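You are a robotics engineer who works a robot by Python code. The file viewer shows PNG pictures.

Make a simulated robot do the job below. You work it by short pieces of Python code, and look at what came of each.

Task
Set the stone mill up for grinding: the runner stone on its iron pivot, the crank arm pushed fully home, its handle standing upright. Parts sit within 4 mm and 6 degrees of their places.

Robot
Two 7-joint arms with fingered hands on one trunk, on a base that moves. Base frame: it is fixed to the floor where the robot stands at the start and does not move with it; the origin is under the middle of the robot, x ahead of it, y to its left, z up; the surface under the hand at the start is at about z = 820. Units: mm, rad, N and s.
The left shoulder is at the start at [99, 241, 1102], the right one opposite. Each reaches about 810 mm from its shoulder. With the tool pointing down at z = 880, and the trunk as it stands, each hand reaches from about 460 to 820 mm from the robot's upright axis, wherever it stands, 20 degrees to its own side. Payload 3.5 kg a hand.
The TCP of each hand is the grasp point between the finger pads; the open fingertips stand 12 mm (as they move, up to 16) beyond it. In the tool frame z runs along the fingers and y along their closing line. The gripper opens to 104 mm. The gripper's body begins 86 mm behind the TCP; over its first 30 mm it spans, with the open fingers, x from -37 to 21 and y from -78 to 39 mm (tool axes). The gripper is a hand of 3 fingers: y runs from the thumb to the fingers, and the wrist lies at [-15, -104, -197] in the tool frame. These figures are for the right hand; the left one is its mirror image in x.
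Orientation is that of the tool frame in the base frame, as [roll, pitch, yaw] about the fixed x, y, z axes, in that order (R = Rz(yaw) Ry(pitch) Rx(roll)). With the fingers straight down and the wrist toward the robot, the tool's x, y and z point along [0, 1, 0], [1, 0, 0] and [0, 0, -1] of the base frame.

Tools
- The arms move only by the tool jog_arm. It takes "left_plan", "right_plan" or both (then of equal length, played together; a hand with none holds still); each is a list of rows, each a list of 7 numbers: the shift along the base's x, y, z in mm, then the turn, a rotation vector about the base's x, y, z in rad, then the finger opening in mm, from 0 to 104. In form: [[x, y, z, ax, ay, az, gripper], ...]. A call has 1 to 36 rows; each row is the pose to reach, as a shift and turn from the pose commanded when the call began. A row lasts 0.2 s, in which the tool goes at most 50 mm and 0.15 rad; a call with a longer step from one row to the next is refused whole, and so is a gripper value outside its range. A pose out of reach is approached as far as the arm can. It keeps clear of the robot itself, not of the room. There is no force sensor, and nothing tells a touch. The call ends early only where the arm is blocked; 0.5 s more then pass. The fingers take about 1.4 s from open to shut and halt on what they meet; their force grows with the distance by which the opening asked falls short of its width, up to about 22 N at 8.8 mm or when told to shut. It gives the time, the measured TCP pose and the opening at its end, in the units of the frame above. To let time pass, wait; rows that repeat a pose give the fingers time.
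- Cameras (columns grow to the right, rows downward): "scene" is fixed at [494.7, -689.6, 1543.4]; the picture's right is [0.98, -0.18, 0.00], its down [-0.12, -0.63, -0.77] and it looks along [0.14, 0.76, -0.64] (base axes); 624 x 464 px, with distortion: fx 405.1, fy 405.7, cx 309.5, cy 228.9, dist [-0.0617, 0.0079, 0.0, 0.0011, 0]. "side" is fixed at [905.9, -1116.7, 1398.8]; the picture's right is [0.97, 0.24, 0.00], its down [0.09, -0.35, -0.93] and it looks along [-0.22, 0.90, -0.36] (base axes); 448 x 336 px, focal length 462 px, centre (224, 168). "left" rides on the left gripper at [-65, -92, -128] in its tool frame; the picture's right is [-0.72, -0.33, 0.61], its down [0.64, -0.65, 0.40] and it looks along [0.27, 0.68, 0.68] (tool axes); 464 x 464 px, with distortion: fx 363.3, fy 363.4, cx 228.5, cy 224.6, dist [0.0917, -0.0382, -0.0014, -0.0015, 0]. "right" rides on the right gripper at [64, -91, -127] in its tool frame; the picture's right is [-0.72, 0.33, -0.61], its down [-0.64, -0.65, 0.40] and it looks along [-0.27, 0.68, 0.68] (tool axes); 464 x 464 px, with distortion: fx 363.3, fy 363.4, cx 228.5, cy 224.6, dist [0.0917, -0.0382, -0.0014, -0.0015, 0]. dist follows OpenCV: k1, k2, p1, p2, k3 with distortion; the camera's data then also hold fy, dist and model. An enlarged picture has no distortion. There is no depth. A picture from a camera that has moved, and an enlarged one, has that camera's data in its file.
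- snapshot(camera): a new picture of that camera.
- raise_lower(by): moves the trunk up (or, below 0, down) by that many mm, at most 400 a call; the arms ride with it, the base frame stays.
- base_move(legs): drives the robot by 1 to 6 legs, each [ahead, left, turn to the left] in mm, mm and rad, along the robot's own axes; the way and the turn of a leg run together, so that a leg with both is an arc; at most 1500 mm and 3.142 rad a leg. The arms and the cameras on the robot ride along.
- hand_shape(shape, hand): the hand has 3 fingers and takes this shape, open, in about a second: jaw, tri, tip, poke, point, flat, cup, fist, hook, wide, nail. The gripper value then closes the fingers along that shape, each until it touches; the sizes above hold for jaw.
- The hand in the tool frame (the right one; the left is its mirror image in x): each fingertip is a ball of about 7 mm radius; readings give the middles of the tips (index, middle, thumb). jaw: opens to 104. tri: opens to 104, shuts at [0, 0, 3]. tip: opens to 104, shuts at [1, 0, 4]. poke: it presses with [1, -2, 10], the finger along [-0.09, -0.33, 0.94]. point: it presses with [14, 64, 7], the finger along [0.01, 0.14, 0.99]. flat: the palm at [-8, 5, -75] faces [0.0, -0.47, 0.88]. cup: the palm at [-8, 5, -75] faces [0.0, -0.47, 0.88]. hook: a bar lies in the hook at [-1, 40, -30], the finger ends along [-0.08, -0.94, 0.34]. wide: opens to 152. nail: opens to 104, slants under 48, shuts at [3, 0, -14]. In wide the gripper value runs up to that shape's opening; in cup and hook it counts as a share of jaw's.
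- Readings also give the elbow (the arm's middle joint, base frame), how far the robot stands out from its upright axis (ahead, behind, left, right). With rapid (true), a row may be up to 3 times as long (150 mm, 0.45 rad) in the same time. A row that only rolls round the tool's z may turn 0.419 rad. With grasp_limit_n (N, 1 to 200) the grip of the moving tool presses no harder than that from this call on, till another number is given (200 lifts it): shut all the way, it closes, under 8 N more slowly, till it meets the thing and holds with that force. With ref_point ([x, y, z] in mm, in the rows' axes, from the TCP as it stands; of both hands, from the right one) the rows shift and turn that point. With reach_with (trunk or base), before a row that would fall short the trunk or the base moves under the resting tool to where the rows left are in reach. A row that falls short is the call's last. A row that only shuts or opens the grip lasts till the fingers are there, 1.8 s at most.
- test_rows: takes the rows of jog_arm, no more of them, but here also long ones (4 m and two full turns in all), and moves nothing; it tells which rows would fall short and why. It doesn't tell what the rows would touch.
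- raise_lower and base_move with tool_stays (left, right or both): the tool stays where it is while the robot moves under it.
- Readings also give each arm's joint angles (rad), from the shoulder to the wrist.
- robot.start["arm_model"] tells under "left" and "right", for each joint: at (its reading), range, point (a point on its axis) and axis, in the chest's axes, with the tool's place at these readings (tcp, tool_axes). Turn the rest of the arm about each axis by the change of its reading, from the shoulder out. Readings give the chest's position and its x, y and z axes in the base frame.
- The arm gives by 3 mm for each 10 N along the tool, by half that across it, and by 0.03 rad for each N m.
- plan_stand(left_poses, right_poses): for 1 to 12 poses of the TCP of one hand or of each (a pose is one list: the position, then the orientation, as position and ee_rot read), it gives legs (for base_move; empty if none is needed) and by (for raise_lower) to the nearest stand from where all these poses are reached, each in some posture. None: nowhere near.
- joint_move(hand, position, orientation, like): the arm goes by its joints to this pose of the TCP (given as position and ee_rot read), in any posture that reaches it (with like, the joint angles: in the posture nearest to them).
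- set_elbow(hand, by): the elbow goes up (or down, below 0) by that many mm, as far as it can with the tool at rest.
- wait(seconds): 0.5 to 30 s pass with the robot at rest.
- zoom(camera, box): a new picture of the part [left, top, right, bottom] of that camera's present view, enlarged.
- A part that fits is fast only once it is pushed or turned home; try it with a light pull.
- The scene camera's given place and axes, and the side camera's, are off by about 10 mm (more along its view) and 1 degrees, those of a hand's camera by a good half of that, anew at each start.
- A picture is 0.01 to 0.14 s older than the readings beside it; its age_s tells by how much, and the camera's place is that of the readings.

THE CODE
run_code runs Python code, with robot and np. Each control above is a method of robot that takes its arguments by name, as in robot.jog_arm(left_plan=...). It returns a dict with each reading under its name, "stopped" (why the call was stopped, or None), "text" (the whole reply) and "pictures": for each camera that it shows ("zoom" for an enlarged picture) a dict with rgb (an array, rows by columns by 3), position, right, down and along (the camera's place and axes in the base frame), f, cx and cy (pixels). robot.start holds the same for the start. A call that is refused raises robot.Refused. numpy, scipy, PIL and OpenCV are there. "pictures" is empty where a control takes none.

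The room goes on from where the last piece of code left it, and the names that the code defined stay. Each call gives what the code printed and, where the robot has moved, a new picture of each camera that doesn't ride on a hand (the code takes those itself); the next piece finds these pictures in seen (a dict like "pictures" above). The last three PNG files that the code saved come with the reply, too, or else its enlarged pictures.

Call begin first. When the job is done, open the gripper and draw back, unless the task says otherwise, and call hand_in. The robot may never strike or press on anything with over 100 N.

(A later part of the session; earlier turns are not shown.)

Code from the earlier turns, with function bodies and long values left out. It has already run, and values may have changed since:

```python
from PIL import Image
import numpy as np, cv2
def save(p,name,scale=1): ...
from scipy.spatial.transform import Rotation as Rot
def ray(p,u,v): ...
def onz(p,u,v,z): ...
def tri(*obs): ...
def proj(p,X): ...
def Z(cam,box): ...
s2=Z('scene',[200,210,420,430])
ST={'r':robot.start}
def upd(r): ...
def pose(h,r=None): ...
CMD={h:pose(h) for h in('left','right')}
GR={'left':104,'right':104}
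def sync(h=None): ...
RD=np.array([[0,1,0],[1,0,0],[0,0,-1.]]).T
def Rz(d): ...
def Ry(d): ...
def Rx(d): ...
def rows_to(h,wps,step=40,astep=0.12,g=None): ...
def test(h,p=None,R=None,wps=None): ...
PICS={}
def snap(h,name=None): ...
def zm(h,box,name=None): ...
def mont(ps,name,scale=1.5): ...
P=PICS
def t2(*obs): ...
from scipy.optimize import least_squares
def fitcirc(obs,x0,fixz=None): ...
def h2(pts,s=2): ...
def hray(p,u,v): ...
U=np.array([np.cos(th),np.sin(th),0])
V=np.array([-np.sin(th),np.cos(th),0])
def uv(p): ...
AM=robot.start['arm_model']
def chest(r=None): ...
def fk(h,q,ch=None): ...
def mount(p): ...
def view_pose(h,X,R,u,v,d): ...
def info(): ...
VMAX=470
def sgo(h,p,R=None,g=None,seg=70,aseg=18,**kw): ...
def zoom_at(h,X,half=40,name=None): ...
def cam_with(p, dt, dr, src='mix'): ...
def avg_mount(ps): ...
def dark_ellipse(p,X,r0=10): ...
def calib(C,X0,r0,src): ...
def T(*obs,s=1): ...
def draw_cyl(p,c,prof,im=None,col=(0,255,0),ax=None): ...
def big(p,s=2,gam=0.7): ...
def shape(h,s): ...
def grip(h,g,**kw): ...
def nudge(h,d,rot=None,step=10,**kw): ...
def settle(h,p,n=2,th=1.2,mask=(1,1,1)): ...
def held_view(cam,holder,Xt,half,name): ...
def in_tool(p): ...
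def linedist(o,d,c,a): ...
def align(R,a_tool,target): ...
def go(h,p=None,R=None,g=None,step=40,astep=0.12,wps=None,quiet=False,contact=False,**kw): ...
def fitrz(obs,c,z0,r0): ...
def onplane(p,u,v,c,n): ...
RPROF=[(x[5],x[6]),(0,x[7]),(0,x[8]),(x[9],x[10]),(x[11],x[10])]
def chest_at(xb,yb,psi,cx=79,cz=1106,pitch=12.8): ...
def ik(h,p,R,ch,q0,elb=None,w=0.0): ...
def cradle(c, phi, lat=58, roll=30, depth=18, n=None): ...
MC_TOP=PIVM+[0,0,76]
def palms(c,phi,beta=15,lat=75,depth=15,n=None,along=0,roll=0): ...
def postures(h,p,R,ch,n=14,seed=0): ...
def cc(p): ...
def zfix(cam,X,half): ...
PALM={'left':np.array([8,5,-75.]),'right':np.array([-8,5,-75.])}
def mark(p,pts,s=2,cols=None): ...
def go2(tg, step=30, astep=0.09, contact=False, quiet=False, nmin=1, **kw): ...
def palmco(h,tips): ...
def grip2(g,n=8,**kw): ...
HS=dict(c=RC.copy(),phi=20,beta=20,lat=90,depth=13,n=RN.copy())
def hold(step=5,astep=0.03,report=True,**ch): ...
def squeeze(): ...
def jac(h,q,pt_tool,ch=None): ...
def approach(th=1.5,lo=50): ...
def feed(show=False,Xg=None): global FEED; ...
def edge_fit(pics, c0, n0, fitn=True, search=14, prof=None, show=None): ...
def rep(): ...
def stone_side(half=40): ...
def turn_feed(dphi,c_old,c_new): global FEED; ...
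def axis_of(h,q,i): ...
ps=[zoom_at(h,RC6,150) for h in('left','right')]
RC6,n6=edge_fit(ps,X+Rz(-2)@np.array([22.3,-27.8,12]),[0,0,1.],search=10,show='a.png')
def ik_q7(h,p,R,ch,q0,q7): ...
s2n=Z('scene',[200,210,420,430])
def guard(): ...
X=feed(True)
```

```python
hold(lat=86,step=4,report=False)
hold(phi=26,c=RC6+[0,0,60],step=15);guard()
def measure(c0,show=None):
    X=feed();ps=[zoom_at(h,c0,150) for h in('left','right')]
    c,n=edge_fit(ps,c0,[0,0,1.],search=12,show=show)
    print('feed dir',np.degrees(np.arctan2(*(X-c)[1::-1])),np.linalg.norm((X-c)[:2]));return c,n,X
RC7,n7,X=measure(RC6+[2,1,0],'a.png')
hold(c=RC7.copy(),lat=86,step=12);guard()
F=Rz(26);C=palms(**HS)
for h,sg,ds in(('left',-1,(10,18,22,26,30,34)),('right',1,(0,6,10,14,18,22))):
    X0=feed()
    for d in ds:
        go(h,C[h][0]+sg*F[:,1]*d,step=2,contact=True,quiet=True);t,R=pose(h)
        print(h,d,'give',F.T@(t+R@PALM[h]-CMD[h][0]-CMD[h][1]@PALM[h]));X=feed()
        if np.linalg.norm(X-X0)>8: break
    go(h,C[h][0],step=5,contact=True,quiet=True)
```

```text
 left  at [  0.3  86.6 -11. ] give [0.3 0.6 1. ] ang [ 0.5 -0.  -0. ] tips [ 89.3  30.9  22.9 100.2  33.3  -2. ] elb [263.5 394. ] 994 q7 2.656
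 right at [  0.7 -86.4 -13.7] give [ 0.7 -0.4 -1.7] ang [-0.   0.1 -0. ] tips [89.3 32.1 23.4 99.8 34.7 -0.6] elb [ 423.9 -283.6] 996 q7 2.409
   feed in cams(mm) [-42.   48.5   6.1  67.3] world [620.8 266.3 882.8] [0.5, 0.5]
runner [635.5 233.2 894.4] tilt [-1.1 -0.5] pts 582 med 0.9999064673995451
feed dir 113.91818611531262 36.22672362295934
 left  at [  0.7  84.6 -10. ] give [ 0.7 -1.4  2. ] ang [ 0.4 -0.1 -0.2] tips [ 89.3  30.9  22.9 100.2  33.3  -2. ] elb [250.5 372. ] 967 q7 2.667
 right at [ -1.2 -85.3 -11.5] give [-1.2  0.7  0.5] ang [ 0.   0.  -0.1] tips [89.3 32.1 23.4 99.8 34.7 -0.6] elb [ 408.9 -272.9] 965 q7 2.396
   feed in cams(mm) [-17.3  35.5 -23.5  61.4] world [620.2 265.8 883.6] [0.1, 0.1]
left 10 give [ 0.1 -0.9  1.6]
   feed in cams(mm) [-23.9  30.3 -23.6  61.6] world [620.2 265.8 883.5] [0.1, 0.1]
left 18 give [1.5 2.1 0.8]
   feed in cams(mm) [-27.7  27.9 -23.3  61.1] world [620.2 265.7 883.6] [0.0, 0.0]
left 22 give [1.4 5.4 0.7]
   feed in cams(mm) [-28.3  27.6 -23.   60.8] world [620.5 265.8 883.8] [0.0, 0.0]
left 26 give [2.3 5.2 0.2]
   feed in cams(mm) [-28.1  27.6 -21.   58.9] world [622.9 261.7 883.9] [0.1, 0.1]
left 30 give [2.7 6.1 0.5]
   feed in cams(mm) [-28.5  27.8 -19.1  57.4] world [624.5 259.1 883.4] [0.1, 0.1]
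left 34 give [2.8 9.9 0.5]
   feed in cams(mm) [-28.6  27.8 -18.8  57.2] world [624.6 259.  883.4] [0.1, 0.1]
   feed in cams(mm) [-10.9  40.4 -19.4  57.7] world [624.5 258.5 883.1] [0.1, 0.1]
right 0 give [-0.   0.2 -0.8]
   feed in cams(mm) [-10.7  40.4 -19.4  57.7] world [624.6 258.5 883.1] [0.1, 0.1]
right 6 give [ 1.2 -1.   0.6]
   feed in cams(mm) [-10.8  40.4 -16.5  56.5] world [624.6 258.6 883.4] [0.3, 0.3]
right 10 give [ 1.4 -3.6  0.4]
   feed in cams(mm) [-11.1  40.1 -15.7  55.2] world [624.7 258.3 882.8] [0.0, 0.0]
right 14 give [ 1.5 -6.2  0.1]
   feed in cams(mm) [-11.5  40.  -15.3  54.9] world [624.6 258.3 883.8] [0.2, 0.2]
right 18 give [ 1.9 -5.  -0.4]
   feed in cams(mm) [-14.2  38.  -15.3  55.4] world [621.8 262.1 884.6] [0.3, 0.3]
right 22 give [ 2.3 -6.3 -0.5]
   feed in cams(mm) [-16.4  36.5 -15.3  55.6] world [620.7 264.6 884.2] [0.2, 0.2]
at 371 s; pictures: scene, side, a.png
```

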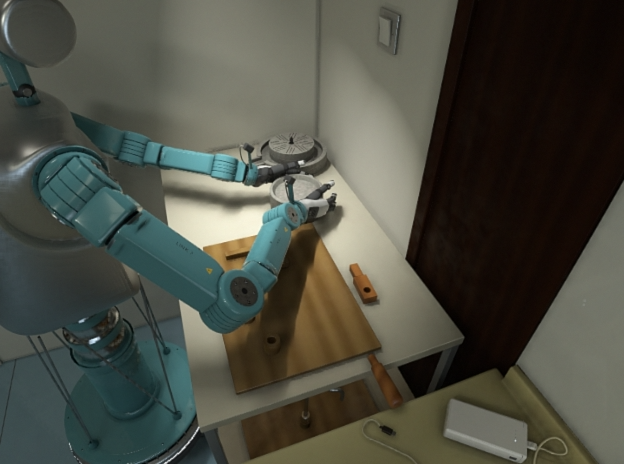

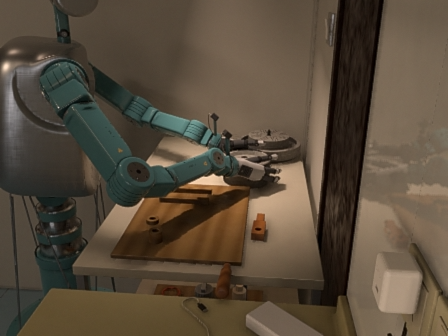

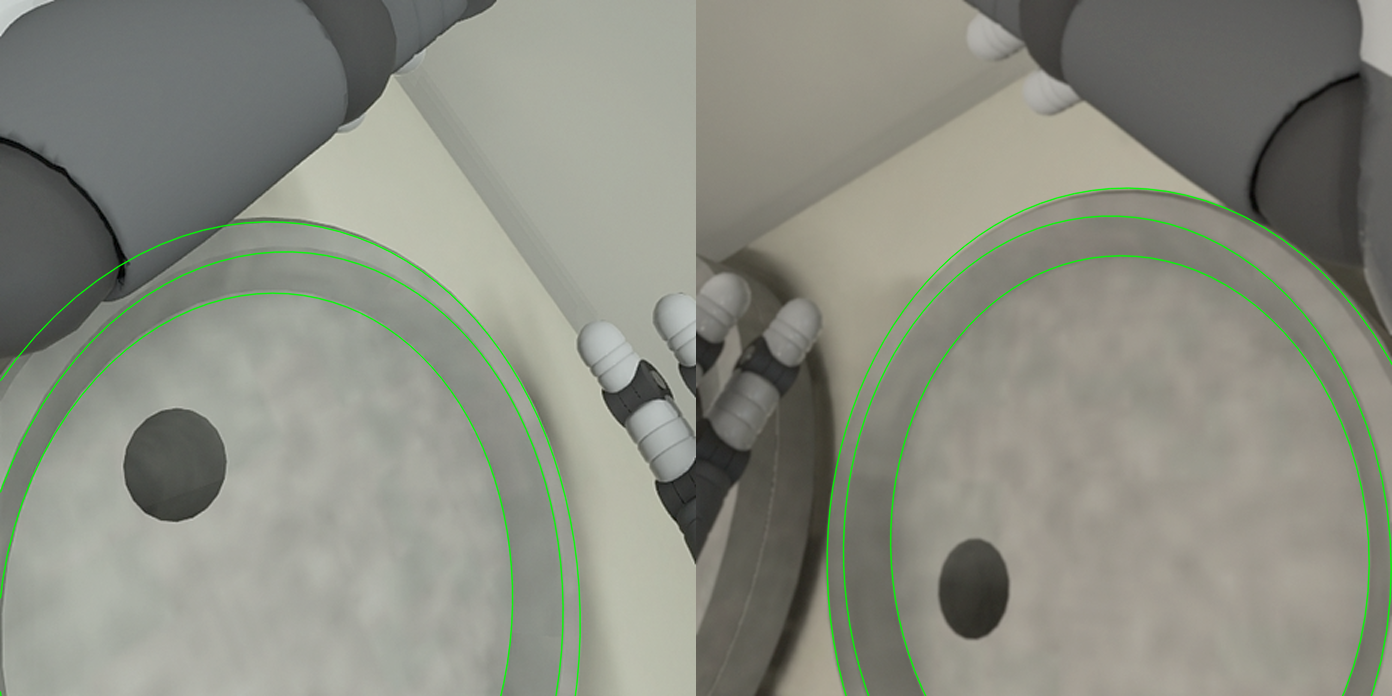

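```python
hold(c=RC7+[0,0,60],phi=24,lat=86,step=15);guard()
RC8,n8,X=measure(RC7+[1,-1,0.6]);RC8[2]=895.1
hold(c=RC8.copy(),lat=80,depth=14,roll=3,step=12);guard()
hold(lat=70,step=3,report=False);X0=feed()
F=Rz(24)
for give,dz in((12,3),(20,8),(25,11),(29,13.5),(32,15.5)):
    print('give',give,'dz',dz)
    r=hold(lat=70-give,c=RC8+[0,0,dz]-F[:,1]*0.04*give-F[:,0]*0.15*give,step=1.5);guard();X=feed()
    if X[2]-X0[2]>2: break
save(zfix('side',RC8-[0,0,35],50),'a.png',2)
```

```text
left  at [ -0.6  84.4 -11. ] give [-0.6 -1.6  1. ] ang [ 0.5 -0.  -0.1] tips [ 89.3  30.9  22.9 100.2  33.3  -2. ] elb [264.5 397.4] 995 q7 2.604
 right at [  0.5 -85.2 -12.9] give [ 0.5  0.8 -0.9] ang [-0.   0.2  0.4] tips [89.3 32.1 23.4 99.8 34.7 -0.6] elb [ 419.7 -279.2] 987 q7 2.423
   feed in cams(mm) [-42.7  47.6   6.   66.2] world [620.2 265.7 882.7] [0.1, 0.1]
runner [635.  232.4 894.1] tilt [-0.8 -0.9] pts 597 med 0.5041757342088075
feed dir 114.06496443750719 36.4648461568406
 left  at [  0.7  79.5 -13.3] give [ 0.7 -0.5  0.7] ang [ 0.5 -0.1 -0.2] tips [ 89.3  30.9  22.9 100.2  33.3  -2. ] elb [252.1 369.5] 970 q7 2.686
 right at [  2.2 -80.6 -13.5] give [ 2.2 -0.6  0.5] ang [-0.1  0.3  0.5] tips [89.3 32.1 23.4 99.8 34.7 -0.6] elb [ 404.1 -265.5] 958 q7 2.442
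   feed in cams(mm) [-27.8  28.7 -13.3  56.4] world [620.7 265.6 882.8] [0.4, 0.4]
give 12 dz 3
 left  at [  3.2  68.4 -16. ] give [ 3.2 10.4 -2. ] ang [ 1.   0.1 -0.1] tips [ 89.3  30.9  22.9 100.2  33.3  -2. ] elb [262.9 365.2] 979 q7 2.8
 right at [  2.4 -70.  -16.1] give [  2.4 -12.   -2.1] ang [-0.2  0.3  0.2] tips [89.3 32.1 23.4 99.8 34.7 -0.6] elb [ 400.  -261.8] 954 q7 2.454
   feed in cams(mm) [-29.1  28.2 -12.3  55.7] world [620.2 264.2 883.4] [0.1, 0.1]
give 20 dz 8
 left  at [  3.9  68.8 -20.3] give [ 3.9 18.8 -6.3] ang [0.6 0.2 0.3] tips [ 89.3  30.9  22.9 100.2  33.3  -2. ] elb [265.5 371.2] 983 q7 2.871
 right at [  4.6 -69.  -20.9] give [  4.6 -19.   -6.9] ang [-0.1  0.5  0.2] tips [89.3 32.1 23.4 99.8 34.7 -0.6] elb [ 401.2 -264.4] 954 q7 2.452
   feed in cams(mm) [-29.9  28.3 -11.5  55.5] world [621.2 264.8 882.8] [0.2, 0.2]
give 25 dz 11
 left  at [  5.8  70.4 -23. ] give [ 5.8 25.4 -9. ] ang [0.6 0.3 0.1] tips [ 89.3  30.9  22.9 100.2  33.3  -2. ] elb [265.5 371.2] 983 q7 2.866
 right at [  3.6 -67.6 -24.4] give [  3.6 -22.6 -10.4] ang [0.2 0.4 0.2] tips [89.3 32.1 23.4 99.8 34.7 -0.6] elb [ 398.5 -260.7] 956 q7 2.454
   feed in cams(mm) [-30.4  28.5 -11.2  54.3] world [621.2 265.8 882.5] [0.1, 0.1]
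give 29 dz 13.5
 left  at [  8.5  71.  -25.7] give [  8.5  30.  -11.7] ang [ 0.5  0.3 -0. ] tips [ 89.3  30.9  22.9 100.2  33.3  -2. ] elb [265.3 369.6] 986 q7 2.861
 right at [  2.9 -67.7 -24.4] give [  2.9 -26.7 -10.4] ang [0.3 0.5 0.2] tips [89.3 32.1 23.4 99.8 34.7 -0.6] elb [ 399.2 -263.6] 956 q7 2.484
   feed in cams(mm) [-30.9  28.8 -11.1  53.5] world [621.2 266.2 883.5] [0.1, 0.1]
give 32 dz 15.5
STOPPED: stopped in row 3 (right hand): the arm was blocked; the commanded pose is now the measured one
time: 381.9
left_position: [663.5, 247.9, 881.5]
left_ee_rot: [-1.941, 1.132, -2.627]
left_finger_gap: 12.7
left_shape: cup
left_fingertips: [[-14.9, 69.2, -5.7], [10.0, 77.7, 1.6], [-52.2, 40.6, -35.2]]
left_joint angles: [1.063, 0.014, -1.307, 1.122, -0.058, -0.485, 2.836]
left_elbow: [200.0, 411.2, 982.8]
right_position: [661.1, 242.8, 882.1]
right_ee_rot: [-1.914, -1.125, 0.301]
right_finger_gap: 13.5
right_shape: cup
right_fingertips: [[15.4, 68.6, -4.6], [-9.6, 77.2, 3.4], [53.8, 41.4, -35.3]]
right_joint angles: [0.613, 0.714, -0.754, 1.707, 0.229, -0.457, 2.466]
right_elbow: [438.2, -202.1, 955.5]
left joints allow a turn about the tool's z of: [0.349, -1.396]
right joints allow a turn about the tool's z of: [2.443, -1.92]
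trunk travel left (down, up): [-261.0, 493.0]
robot x, y, heading: [41.2, 63.5, 0.554]
stands out: [704.0, 240.0, 299.0, 501.0]
chest position: [92.3, 86.6, 1166.8]
chest axes: [[0.8406, 0.5178, -0.1594], [-0.5244, 0.8514, 0.0001], [0.1357, 0.0835, 0.9872]]
stopped in row 3 (right hand): the arm was blocked; the commanded pose is now the measured one
 left  at [  6.6  73.  -26.8] give [  6.6  35.  -12.8] ang [ 0.1 -0.  -0.8] tips [ 89.3  30.9  22.9 100.2  33.3  -2. ] elb [261.9 374.9] 983 q7 2.836
 right at [  2.5 -69.1 -26.9] give [  2.5 -31.1 -12.9] ang [0.6 0.3 0.9] tips [ 89.3  32.1  23.4 100.6  35.1  -1.6] elb [ 401.2 -268.2] 956 q7 2.466
Traceback (most recent call last):
  File "code77", line 9, in <module>
    r=hold(lat=70-give,c=RC8+[0,0,dz]-F[:,1]*0.04*give-F[:,0]*0.15*give,step=1.5);guard();X=feed()
                                                                                  ~~~~~^^
  File "code74", line 9, in guard
    assert not r.get('stopped'),'stopped'
           ^^^^^^^^^^^^^^^^^^^^
AssertionError: stopped
at 382 s; pictures: scene, side, 673_zoom.png, 675_zoom.png, 676_zoom.png
```

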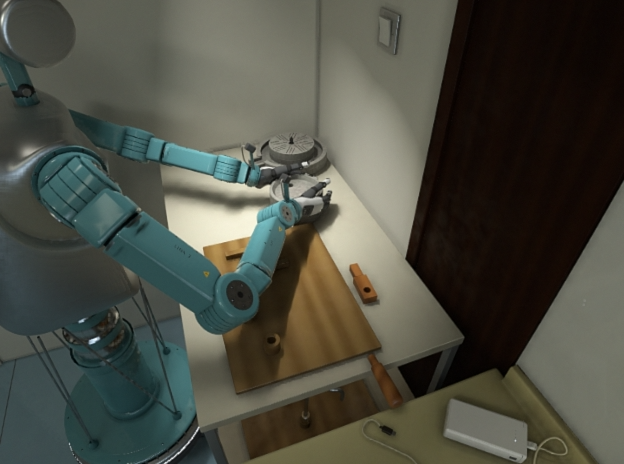

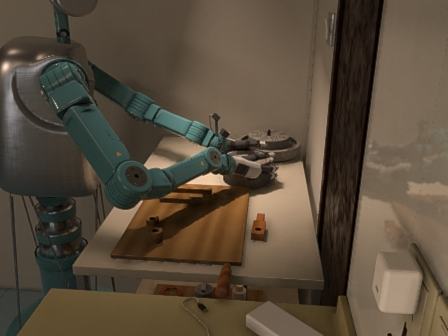

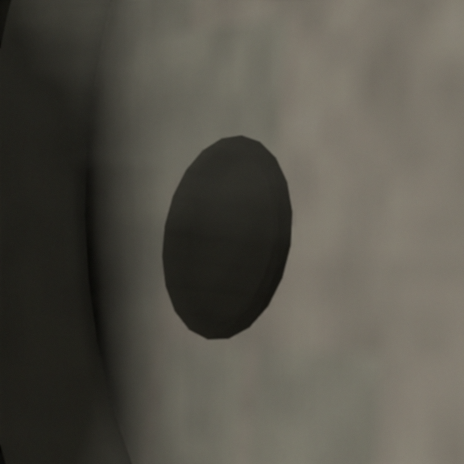

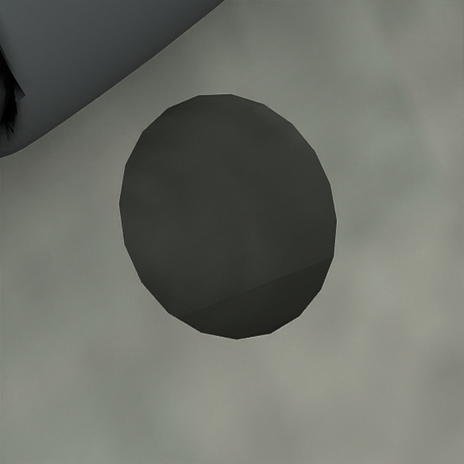

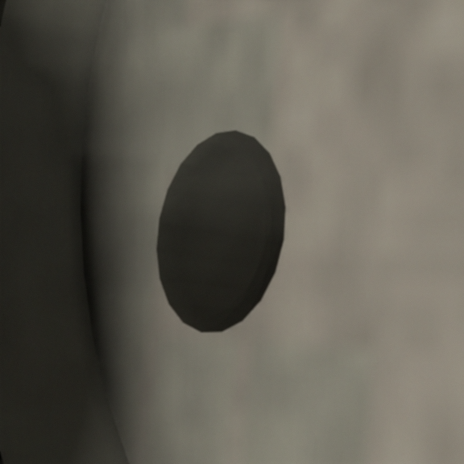

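```python
sync()
hold(c=RC8+[0,0,2],lat=86,step=3,report=False)
hold(c=RC8+[0,0,70],roll=0,step=15);sync();
RC9,n9,X=measure(RC8+[1,1,0]);RC9[2]=895.1
hold(c=RC8+[0,0,100],lat=130,step=20,report=False)
r=shape('right','poke');print(palmco('right',r['right_fingertips']))
GR['right']=104
t,R=pose('right');a=zfix('scene',t,60);b=zfix('side',RC9-[0,0,35],32)
pts=[t+R@np.array(f) for f in r['right_fingertips']]
Image.fromarray(mark(a,pts,1.5)).save('a.png');save(b,'b.png',2);PICS['m_side']=b
c=snap('left');save(c,'c.png',1.5)
```

```text
left  at [  0.7  85.1 -12.2] give [ 0.7 -0.9  1.8] ang [0.2 0.1 1. ] tips [ 89.3  30.9  22.9 100.2  33.3  -2. ] elb [263.8 392.7] 987 q7 2.566
 right at [  1.  -82.3 -11.8] give [1.  3.7 2.2] ang [-0.2 -0.  -0.7] tips [ 89.3  32.1  23.4 100.   33.9  -0.7] elb [ 420.5 -281.7] 988 q7 2.445
   feed in cams(mm) [-45.6  47.7  10.4  66.5] world [621.2 266.4 884.4] [0.1, 0.1]
runner [635.1 233.3 895.7] tilt [ 0.1 -0.1] pts 605 med 0.5058582855282178
feed dir 112.79220251923446 35.8992713210096
poke 0.0 [[1.6, 4.0, 4.2], [-8.4, -3.1, -42.9], [10.3, -0.6, -37.6]]
[[36.4 70.3  9.6]
 [ 8.  32.1 -0.4]
 [12.7 35.6 18.3]]
at 388 s; pictures: scene, side, a.png, b.png, c.png
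```

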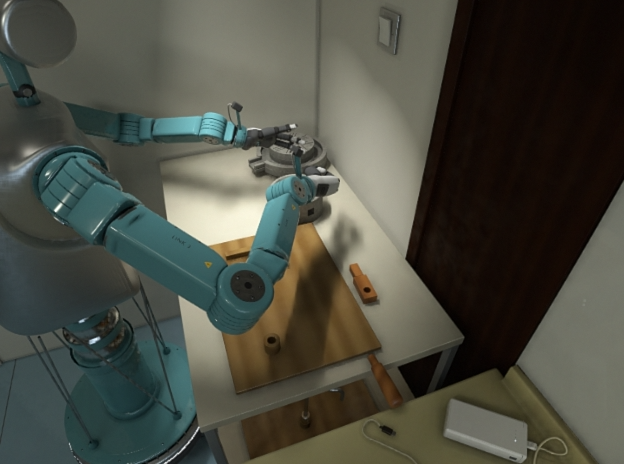

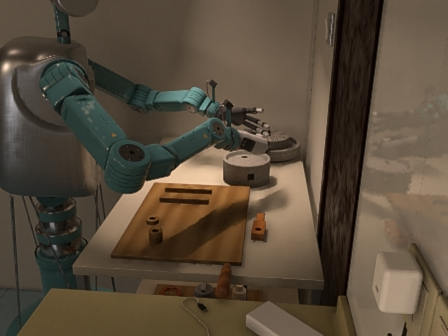

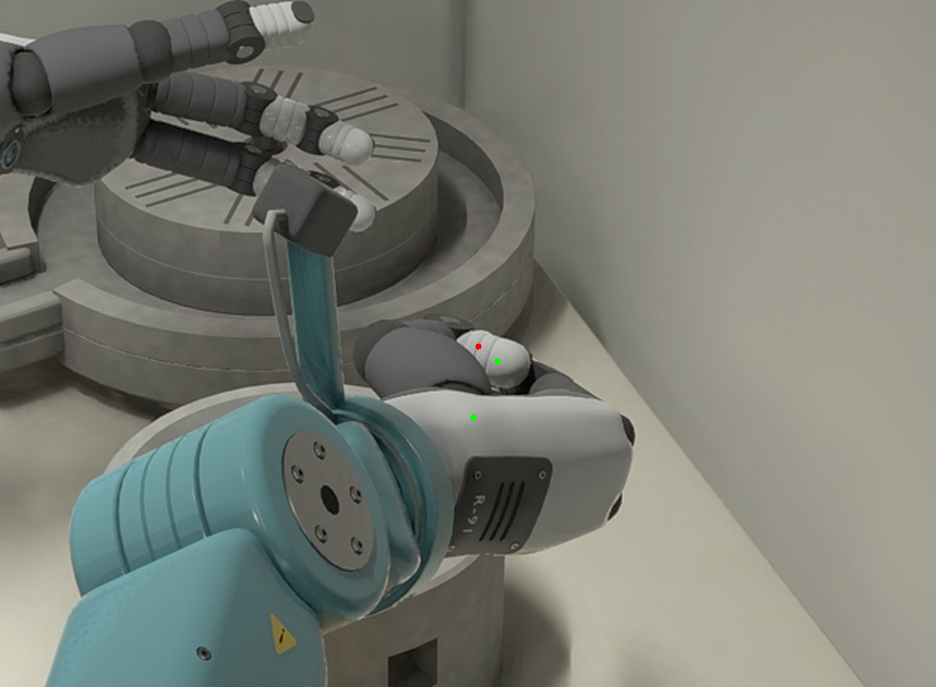

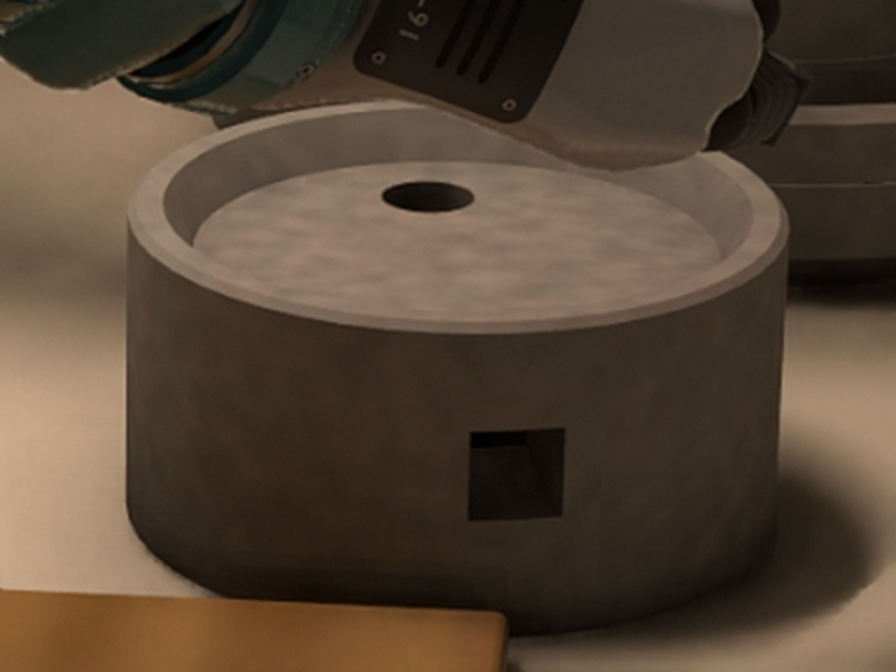

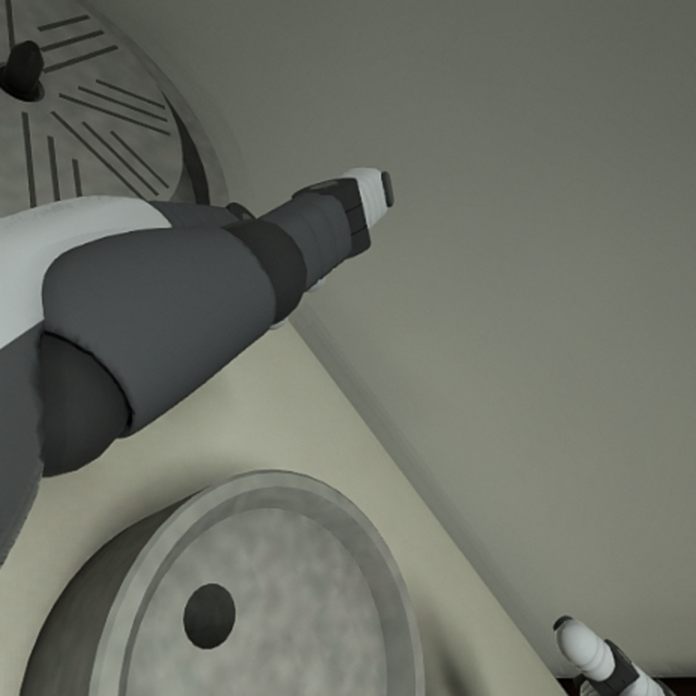

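```python
def oncyl(p,u,v,c,r_=74.7):
    o,d=ray(p,u,v);w=o[:2]-c[:2];A=d[:2]@d[:2];B=2*w@d[:2];Cc=w@w-r_*r_;t=(-B-np.sqrt(B*B-4*A*Cc))/(2*A);return o+d*t
q=cc('m_side')
Image.fromarray(draw_cyl(q,RC9,RPROF,big(P['m_side'],2,0.6))).save('a.png')
for u,v in h2([(470,432),(565,427),(563,516),(469,520)]):
    X=oncyl(q,u,v,RC9);print(X,np.degrees(np.arctan2(*(X-RC9)[1::-1])),X[2]-RC9[2])
r=upd(robot.wait(seconds=1));print(r['right_fingertips'])
print(r['text'])
```

```text
[654.  161.  869.4] -75.34680282964756 -25.72995591884967
[673.4 169.1 869.3] -59.212567300790276 -25.787350257497792
[673.4 169.1 848.4] -59.153801942375274 -46.6691595843331
[654.2 161.  848.8] -75.21275292921882 -46.33068373329934
[[1.9, 0.0, 2.8], [-9.2, -3.1, -46.5], [5.5, -2.9, -40.6]]
time: 388.7
left_position: [638.4, 300.5, 974.6]
left_ee_rot: [-2.064, 1.134, -2.73]
left_finger_gap: 12.7
left_shape: cup
left_fingertips: [[-14.9, 69.2, -5.7], [10.0, 77.7, 1.6], [-52.2, 40.6, -35.2]]
left_joint angles: [1.126, 0.209, -1.14, 1.497, 0.276, -0.757, 2.485]
left_elbow: [180.7, 469.7, 1001.0]
right_position: [687.6, 187.3, 974.6]
right_ee_rot: [-2.065, -1.135, 0.424]
right_finger_gap: 0.0
right_shape: poke
right_fingertips: [[1.9, 0.0, 2.8], [-9.2, -3.1, -46.5], [5.5, -2.9, -40.6]]
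right_joint angles: [0.761, 0.998, -0.756, 1.908, 0.517, -0.585, 2.41]
right_elbow: [464.3, -253.6, 1028.7]
trunk travel left (down, up): [-261.0, 493.0]
robot x, y, heading: [41.3, 63.5, 0.554]
stands out: [710.0, 240.0, 348.0, 560.0]
chest position: [92.0, 87.2, 1167.5]
chest axes: [[0.8404, 0.5177, -0.1603], [-0.5245, 0.8514, 0.0], [0.1365, 0.0841, 0.9871]]
at 389 s; pictures: scene, side, a.png
```

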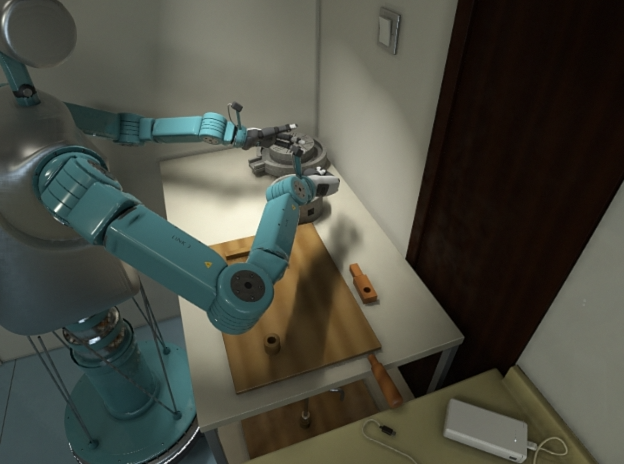

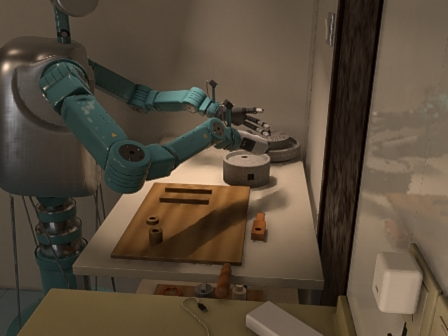

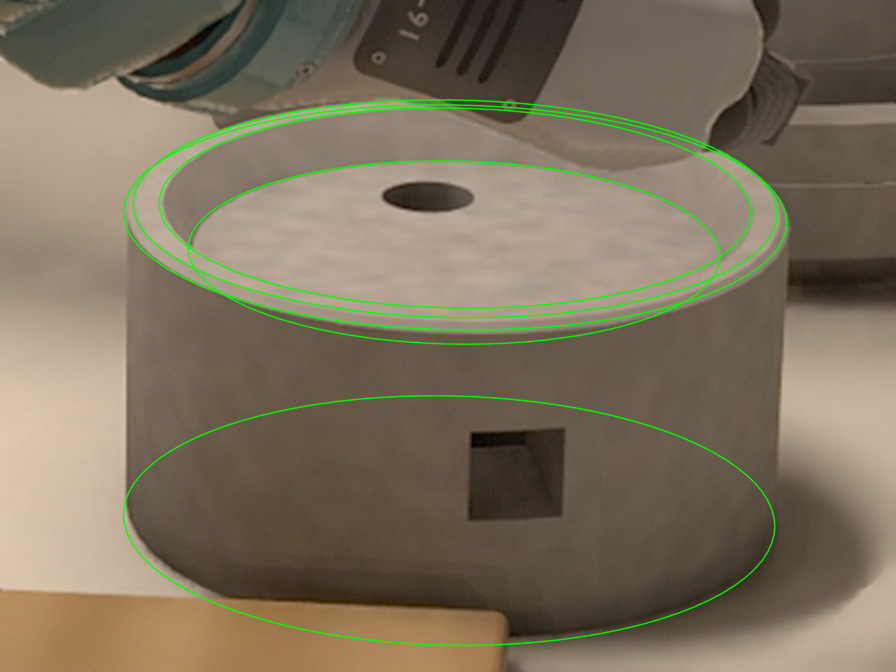

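```python
FD=np.array([-0.09,-0.33,0.94]);FD/=np.linalg.norm(FD);FT=np.array([1.7,0,3.0])
def poke_pose(c,psi,r_,beta=25,dip=6,dz=0,n=None,side=0):
    # psi: direction of the mortise from the stone's axis; r_: radius of the fingertip's middle
    Fm=Rz(psi) if n is None else align(Rz(psi),np.array([0,0,1.]),n)
    R=palms([0,0,0],90,beta)['right'][1]
    R=align(R,FD,[-np.cos(np.radians(dip)),0,-np.sin(np.radians(dip))])
    R=Fm@R
    return np.array(c)+Fm@np.array([r_,side,-35.7+dz])-R@FT,R
PSI=-67.2
p,R=poke_pose(RC9,PSI,105);print(p,test('right',p,R))
go('right',p+[0,0,90],R,step=20);guard()
go('right',p+[0,0,30],R,step=15);guard()
go('right',*poke_pose(RC9,PSI,90),step=8);guard();info()
Mo=RC9+Rz(PSI)@np.array([74,0,-36.])
save(zfix('side',Mo,45),'a.png',2);save(zfix('scene',Mo,55),'b.png',1.5);save(big(snap('right'),1.5) if False else snap('right'),'c.png',1.5)
```

```text
[675.3 133.2 858.4] every row is in reach
right fingertips at the last pose, as now bent (base frame): [[675.0, 135.0, 859.0], [671.0, 84.0, 859.0], [676.0, 93.0, 871.0]]
right at [674.9 131.6 946.6] err [-0.4 -1.6 -1.8] ang [-0.2  0.1 -0.2] gap 0.0
right at [674.2 131.4 886.8] err [-1.1 -1.8 -1.6] ang [-0.1  0.1 -0.1] gap 0.0
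right at [669.9 146.8 858.5] err [ 0.4 -0.2  0.1] ang [-0.1  0.1 -0.2] gap 0.0
left tcp [638.7 300.5 976.2] elbow [180.7, 469.7, 1001.0] uv [252.  435.6] wrist uv [477.  273.5] [526.5 262.6] q [1.126, 0.209, -1.14, 1.497, 0.276, -0.757, 2.485]
right tcp [669.9 146.8 858.5] elbow [427.8, -272.2, 999.1] uv [ 380.  -335.8] wrist uv [ 561.6 -137.8] [ 596.  -100.3] q [0.48, 0.988, -0.737, 1.712, 0.492, -0.18, 2.304]
base [41.3, 63.5, 0.554] out [710.0, 240.0, 348.0, 557.0] chest [92.1, 87.3, 1167.5] [-261.0, 493.0]
at 393 s; pictures: scene, side, a.png, b.png, c.png
```

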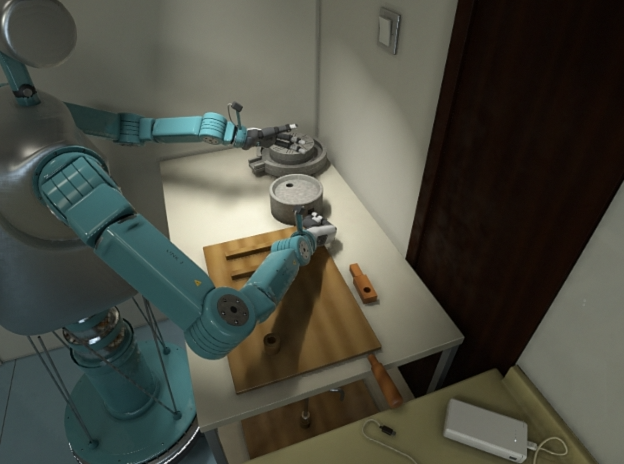

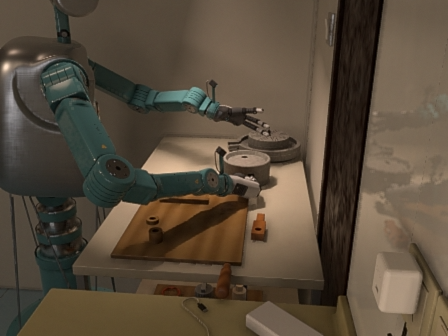

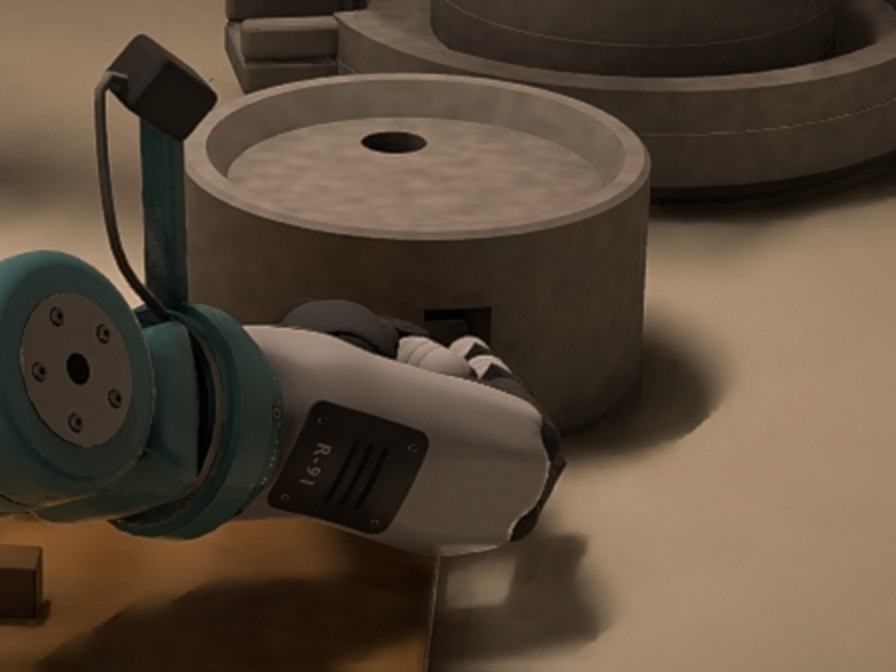

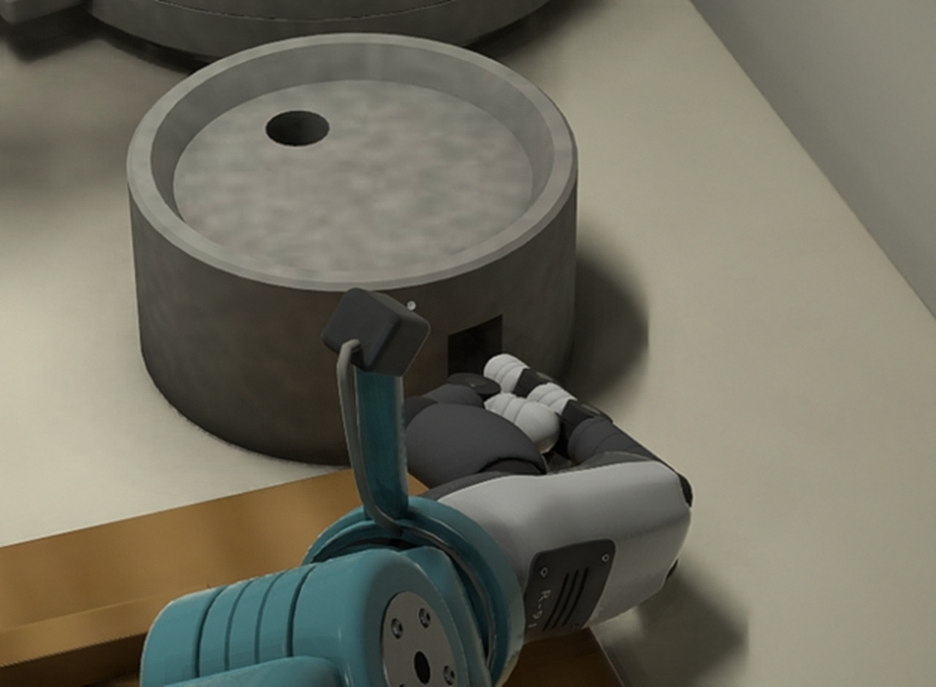

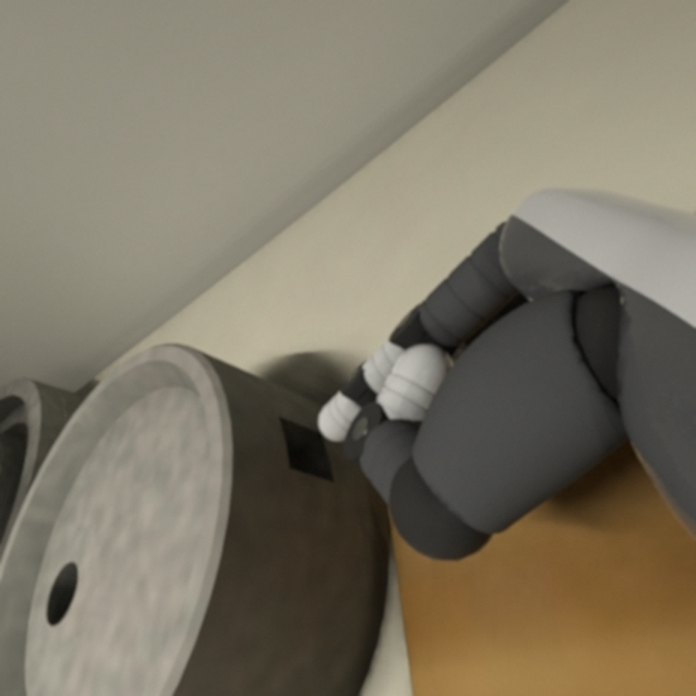

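```python
def rrep(L=FT):
    t,R=pose('right');Fm=Rz(PSI);r=ST['r']
    print('  tip(rel)',Fm.T@(t+R@L-RC9),'give',Fm.T@(t+R@L-CMD['right'][0]-CMD['right'][1]@L),'ang',Fm.T@np.degrees(Rot.from_matrix(R@CMD['right'][1].T).as_rotvec()),r['right_fingertips'],'elb',round(r['right_elbow'][2]))
ims=[]
for r_ in(78,70,64,58):
    go('right',*poke_pose(RC9,PSI,r_,dz=-0.5),step=3,contact=True,quiet=True);guard();print(r_);rrep()
    ims.append(big(zm('right',[150,220,290,360]),1))
mont(ims[1:],'a.png',1);save(zfix('scene',Mo,40),'b.png',1.5)
```

```text
78
  tip(rel) [ 79.5  -0.  -35.4] give [ 1.5 -0.   0.8] ang [-0.1 -0.2 -0.1] [[1.9, 0.0, 2.8], [-9.2, -3.1, -46.5], [5.5, -2.9, -40.6]] elb 990
70
  tip(rel) [ 72.4  -0.7 -36.4] give [ 2.4 -0.7 -0.2] ang [-0.1 -0.1 -0.2] [[1.9, 0.0, 2.8], [-9.2, -3.1, -46.5], [5.5, -2.9, -40.6]] elb 986
64
  tip(rel) [ 65.4  -1.3 -37.4] give [ 1.4 -1.3 -1.2] ang [-0.1 -0.2 -0.1] [[1.9, 0.0, 2.8], [-9.2, -3.1, -46.5], [5.5, -2.9, -40.6]] elb 980
58
  tip(rel) [ 58.7  -1.1 -37. ] give [ 0.7 -1.1 -0.8] ang [-0.1 -0.2 -0.1] [[1.9, 0.0, 2.8], [-9.2, -3.1, -46.5], [5.5, -2.9, -40.6]] elb 976
at 396 s; pictures: scene, side, a.png, b.png
```

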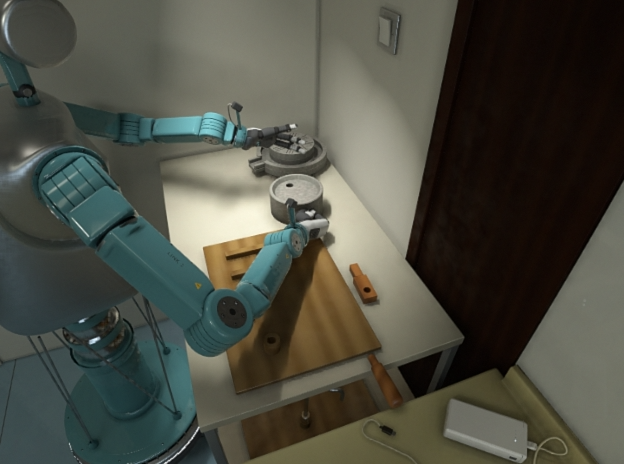

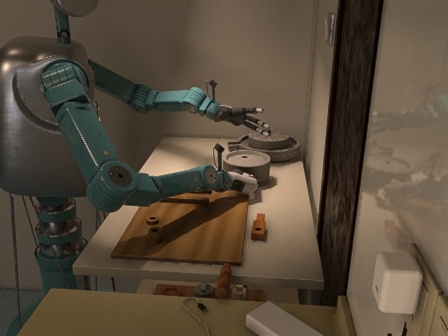

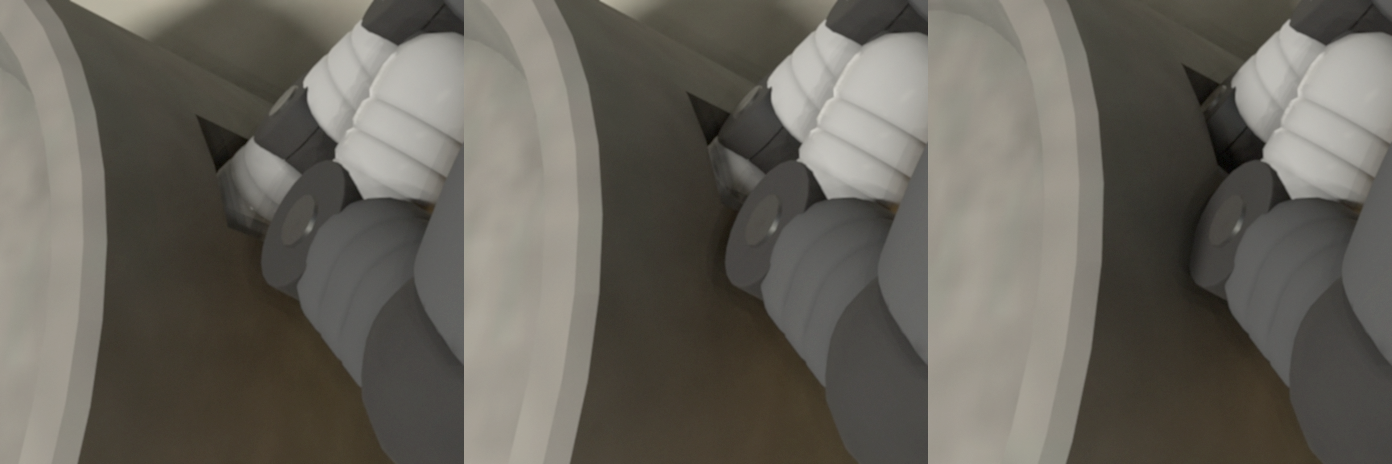

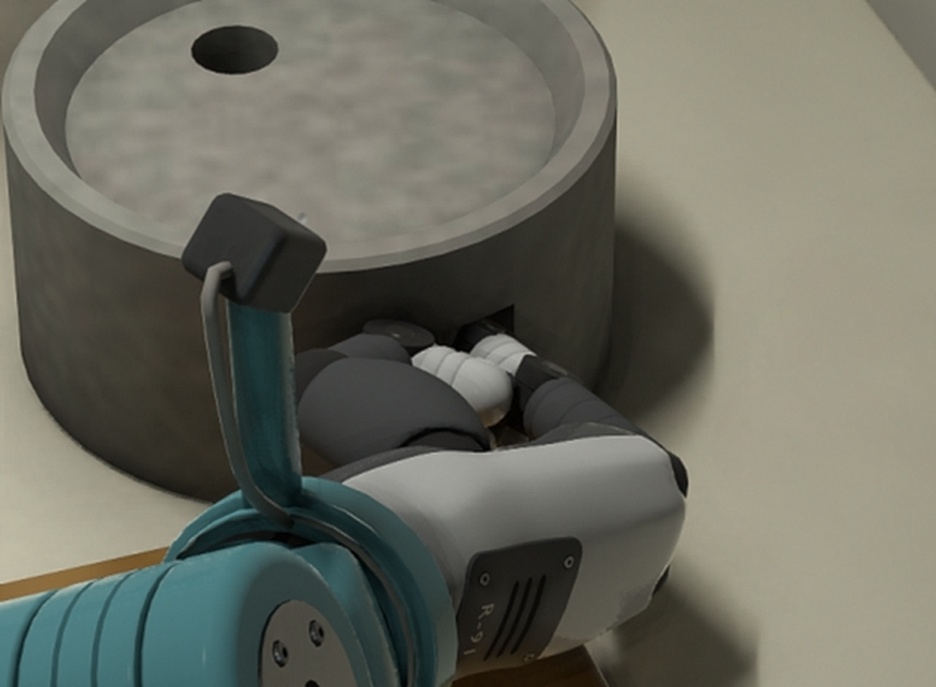

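```python
def sideview(c=None,half=32): return zfix('side',(RC9 if c is None else c)-[0,0,30],half)
ref=sideview()
def shift(a,b,box):
    A=cv2.cvtColor(np.asarray(a['rgb']).astype(np.uint8),cv2.COLOR_RGB2GRAY).astype(np.float32);B=cv2.cvtColor(np.asarray(b['rgb']).astype(np.uint8),cv2.COLOR_RGB2GRAY).astype(np.float32)
    x0,y0,x1,y1=box;m=cv2.matchTemplate(B,A[y0:y1,x0:x1],cv2.TM_CCOEFF_NORMED);_,v,_,loc=cv2.minMaxLoc(m);return np.array([loc[0]-x0,loc[1]-y0])*0.45,round(v,2)
ims=[]
for dz in(4,8,12,16,20,24,28):
    r=go('right',*poke_pose(RC9,PSI,58,dz=dz),step=2,contact=True,quiet=True);print(dz);rrep();guard()
    z=sideview();s_=shift(ref,z,(150,150,260,180));print('   rim front moved',s_,'feed',shift(ref,z,(180,82,245,112)));ims.append(big(z,1))
    if s_[0][1]<-4: break
mont([big(ref,1),ims[-1]],'a.png',1.5)
```

```text
4
  tip(rel) [ 59.2  -1.6 -33.8] give [ 1.2 -1.6 -2.1] ang [-0.2 -0.1 -0.2] [[1.7, 1.0, 2.3], [-9.2, -3.1, -46.5], [5.5, -2.9, -40.6]] elb 982
   rim front moved (array([0., 0.]), 1.0) feed (array([0., 0.]), 1.0)
8
  tip(rel) [ 61.6  -2.1 -31.1] give [ 3.6 -2.1 -3.4] ang [-0.3 -0.3  0.2] [[2.0, 1.9, 4.5], [-9.2, -3.1, -46.5], [5.5, -2.9, -40.6]] elb 984
   rim front moved (array([0., 0.]), 1.0) feed (array([0., 0.]), 1.0)
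12
  tip(rel) [ 60.1  -1.  -27.1] give [ 2.1 -1.  -3.4] ang [-0.4 -0.2  0.2] [[2.4, 1.7, 3.2], [-9.2, -3.1, -46.5], [5.5, -2.9, -40.6]] elb 987
   rim front moved (array([-0.9, -4.5]), 0.99) feed (array([-0.5, -1.4]), 0.98)
at 399 s; pictures: scene, side, a.png
```

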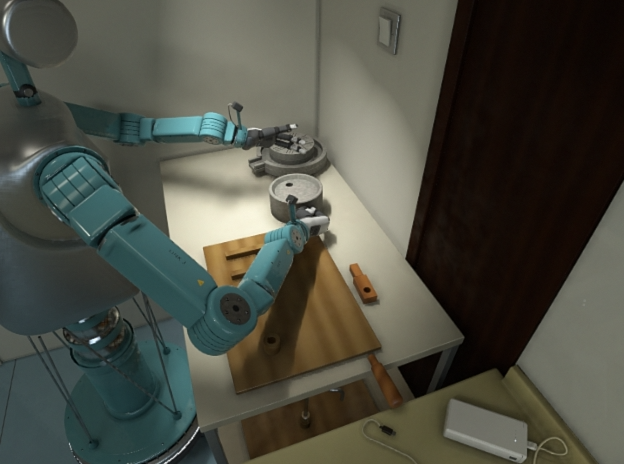

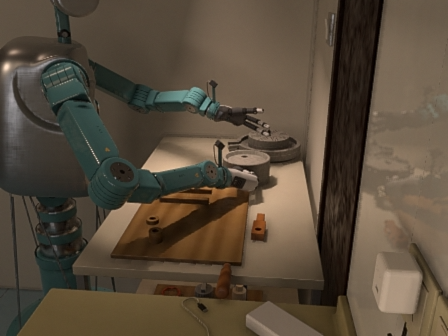

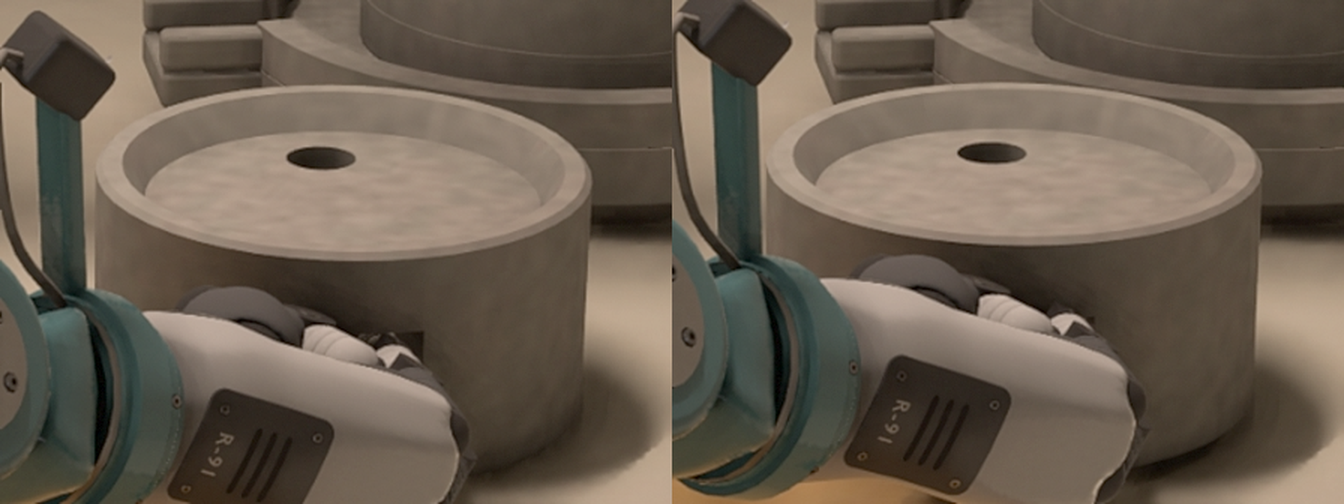

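```python
go('right',*poke_pose(RC9,PSI,58,dz=-0.5),step=2,contact=True,quiet=True);rrep()
print(shift(ref,sideview(),(150,150,260,180)))
go('right',*poke_pose(RC9,PSI,105,dz=0),step=5,contact=True);guard()
p,R=poke_pose(RC9,PSI,130,dz=130);go('right',p,R,step=25);guard()
def pinch_pose(c,psi,depth=20,roll=0,pitch=0,n=None,r_=60.5,dz=0):
    # thumb in the feed hole (direction psi+180), two fingers on the outer wall
    Fm=Rz(psi+180) if n is None else align(Rz(psi+180),np.array([0,0,1.]),n)
    R=Fm@Rx(-roll)@Ry(pitch)@RD
    return np.array(c)+Fm@np.array([r_,0,-depth+dz])-R@np.array([0,0,3.0]),R
print(pinch_pose(RC9,-90,roll=10)[1][:,2])
qL0=np.array([2.1,0.6,-1.7,1.2,1.2,-1.2,-0.2]);qR0=np.array(ST['r']['right_joint angles'])
def best(h,p,R,ch,q0):
    q,e,pts=ik(h,p,R,ch,q0)
    return '%s e%.0f d%.0f elb %s z%.0f q%s'%(h[0],e,np.linalg.norm(pts[5]-pts[1]),uv(pts[3]),pts[3][2],q)
for ub,vb,psi in((60,100,9),(60,80,12),(60,120,5)):
    b=ub*U+vb*V;ch=chest_at(b[0],b[1],psi,72,1123,11.8)
    for nm,c,ps in(('pick',RC9,PSI),('mill',MC_TOP+[0,0,28],-80),('mill',MC_TOP+[0,0,28],-92)):
        print((ub,vb,psi),nm,ps,best('left',*pinch_pose(c,ps,roll=10),ch,qL0),'|',best('right',*poke_pose(c,ps,58),ch,qR0))
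```

```text
tip(rel) [ 59.5  -2.6 -38.9] give [ 1.5 -2.6 -2.7] ang [ 0.1 -0.4  0.3] [[3.0, -1.1, 3.3], [-9.2, -3.1, -46.5], [5.5, -2.9, -40.6]] elb 981
(array([0.5, 0. ]), 1.0)
right at [674.  133.9 857.9] err [-1.3  0.7 -0.5] ang [-0.4 -0.2  0.2] gap 0.0
right at [682.6 109.4 987.4] err [-2.4 -0.8 -1. ] ang [-0.5 -0.2  0.2] gap 0.0
[ 0.2 -0.  -1. ]
(60, 100, 9) pick -67.2 l e0 d545 elb [450.1 291.7] z1102 q[ 1.7 -0.1 -1.7  0.9  1.2 -2.   2.8] | r e0 d452 elb [ 359.2 -300.3] z967 q[ 1.1  0.6 -1.3  1.6  0.9 -0.3  2. ]
(60, 100, 9) mill -80 l e0 d535 elb [431.3 456.8] z1126 q[ 1.8  0.5 -1.4  1.   0.8 -1.9  2. ] | r e0 d542 elb [411.2 -42.5] z997 q[ 1.3 -0.2 -1.1  1.   0.2 -0.7  2.5]
(60, 100, 9) mill -92 l e0 d527 elb [424.6 471.6] z1126 q[ 1.8  0.5 -1.4  1.1  0.8 -1.8  1.8] | r e0 d536 elb [400.  -22.6] z992 q[ 1.3 -0.3 -1.1  1.  -0.1 -0.9  2.8]
(60, 80, 12) pick -67.2 l e0 d549 elb [437.9 281.9] z1097 q[ 1.7 -0.1 -1.6  0.9  1.2 -2.   2.7] | r e0 d442 elb [ 365.6 -309.3] z953 q[ 1.   0.7 -1.2  1.6  0.8 -0.3  2. ]
(60, 80, 12) mill -80 l e0 d548 elb [422.  432.5] z1126 q[ 1.8  0.4 -1.3  0.9  0.8 -1.8  1.9] | r e0 d542 elb [419.9 -48.5] z997 q[ 1.3 -0.2 -1.1  1.   0.2 -0.7  2.5]
(60, 80, 12) mill -92 l e0 d541 elb [415.1 449. ] z1129 q[ 1.8  0.5 -1.4  1.   0.8 -1.7  1.8] | r e0 d538 elb [412.3 -29.7] z999 q[ 1.3 -0.3 -1.2  1.  -0.1 -0.9  2.9]
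(60, 120, 5) pick -67.2 l e0 d537 elb [466.7 303.3] z1108 q[ 1.8 -0.  -1.7  1.   1.3 -2.   2.9] | r e0 d466 elb [ 349.8 -286.8] z979 q[ 1.2  0.6 -1.4  1.5  1.2 -0.2  1.7]
(60, 120, 5) mill -80 l e0 d519 elb [443.  480.7] z1127 q[ 1.8  0.6 -1.4  1.1  0.8 -1.9  2.1] | r e0 d547 elb [398.2 -32.9] z1002 q[ 1.3 -0.3 -1.1  0.9  0.3 -0.6  2.4]
(60, 120, 5) mill -92 l e0 d511 elb [435.1 495.5] z1138 q[ 1.8  0.7 -1.5  1.2  0.9 -1.8  1.9] | r e0 d539 elb [386.7 -14.9] z993 q[ 1.3 -0.4 -1.1  1.  -0.1 -0.9  2.8]
at 406 s; pictures: scene, side, 720_zoom.png
```

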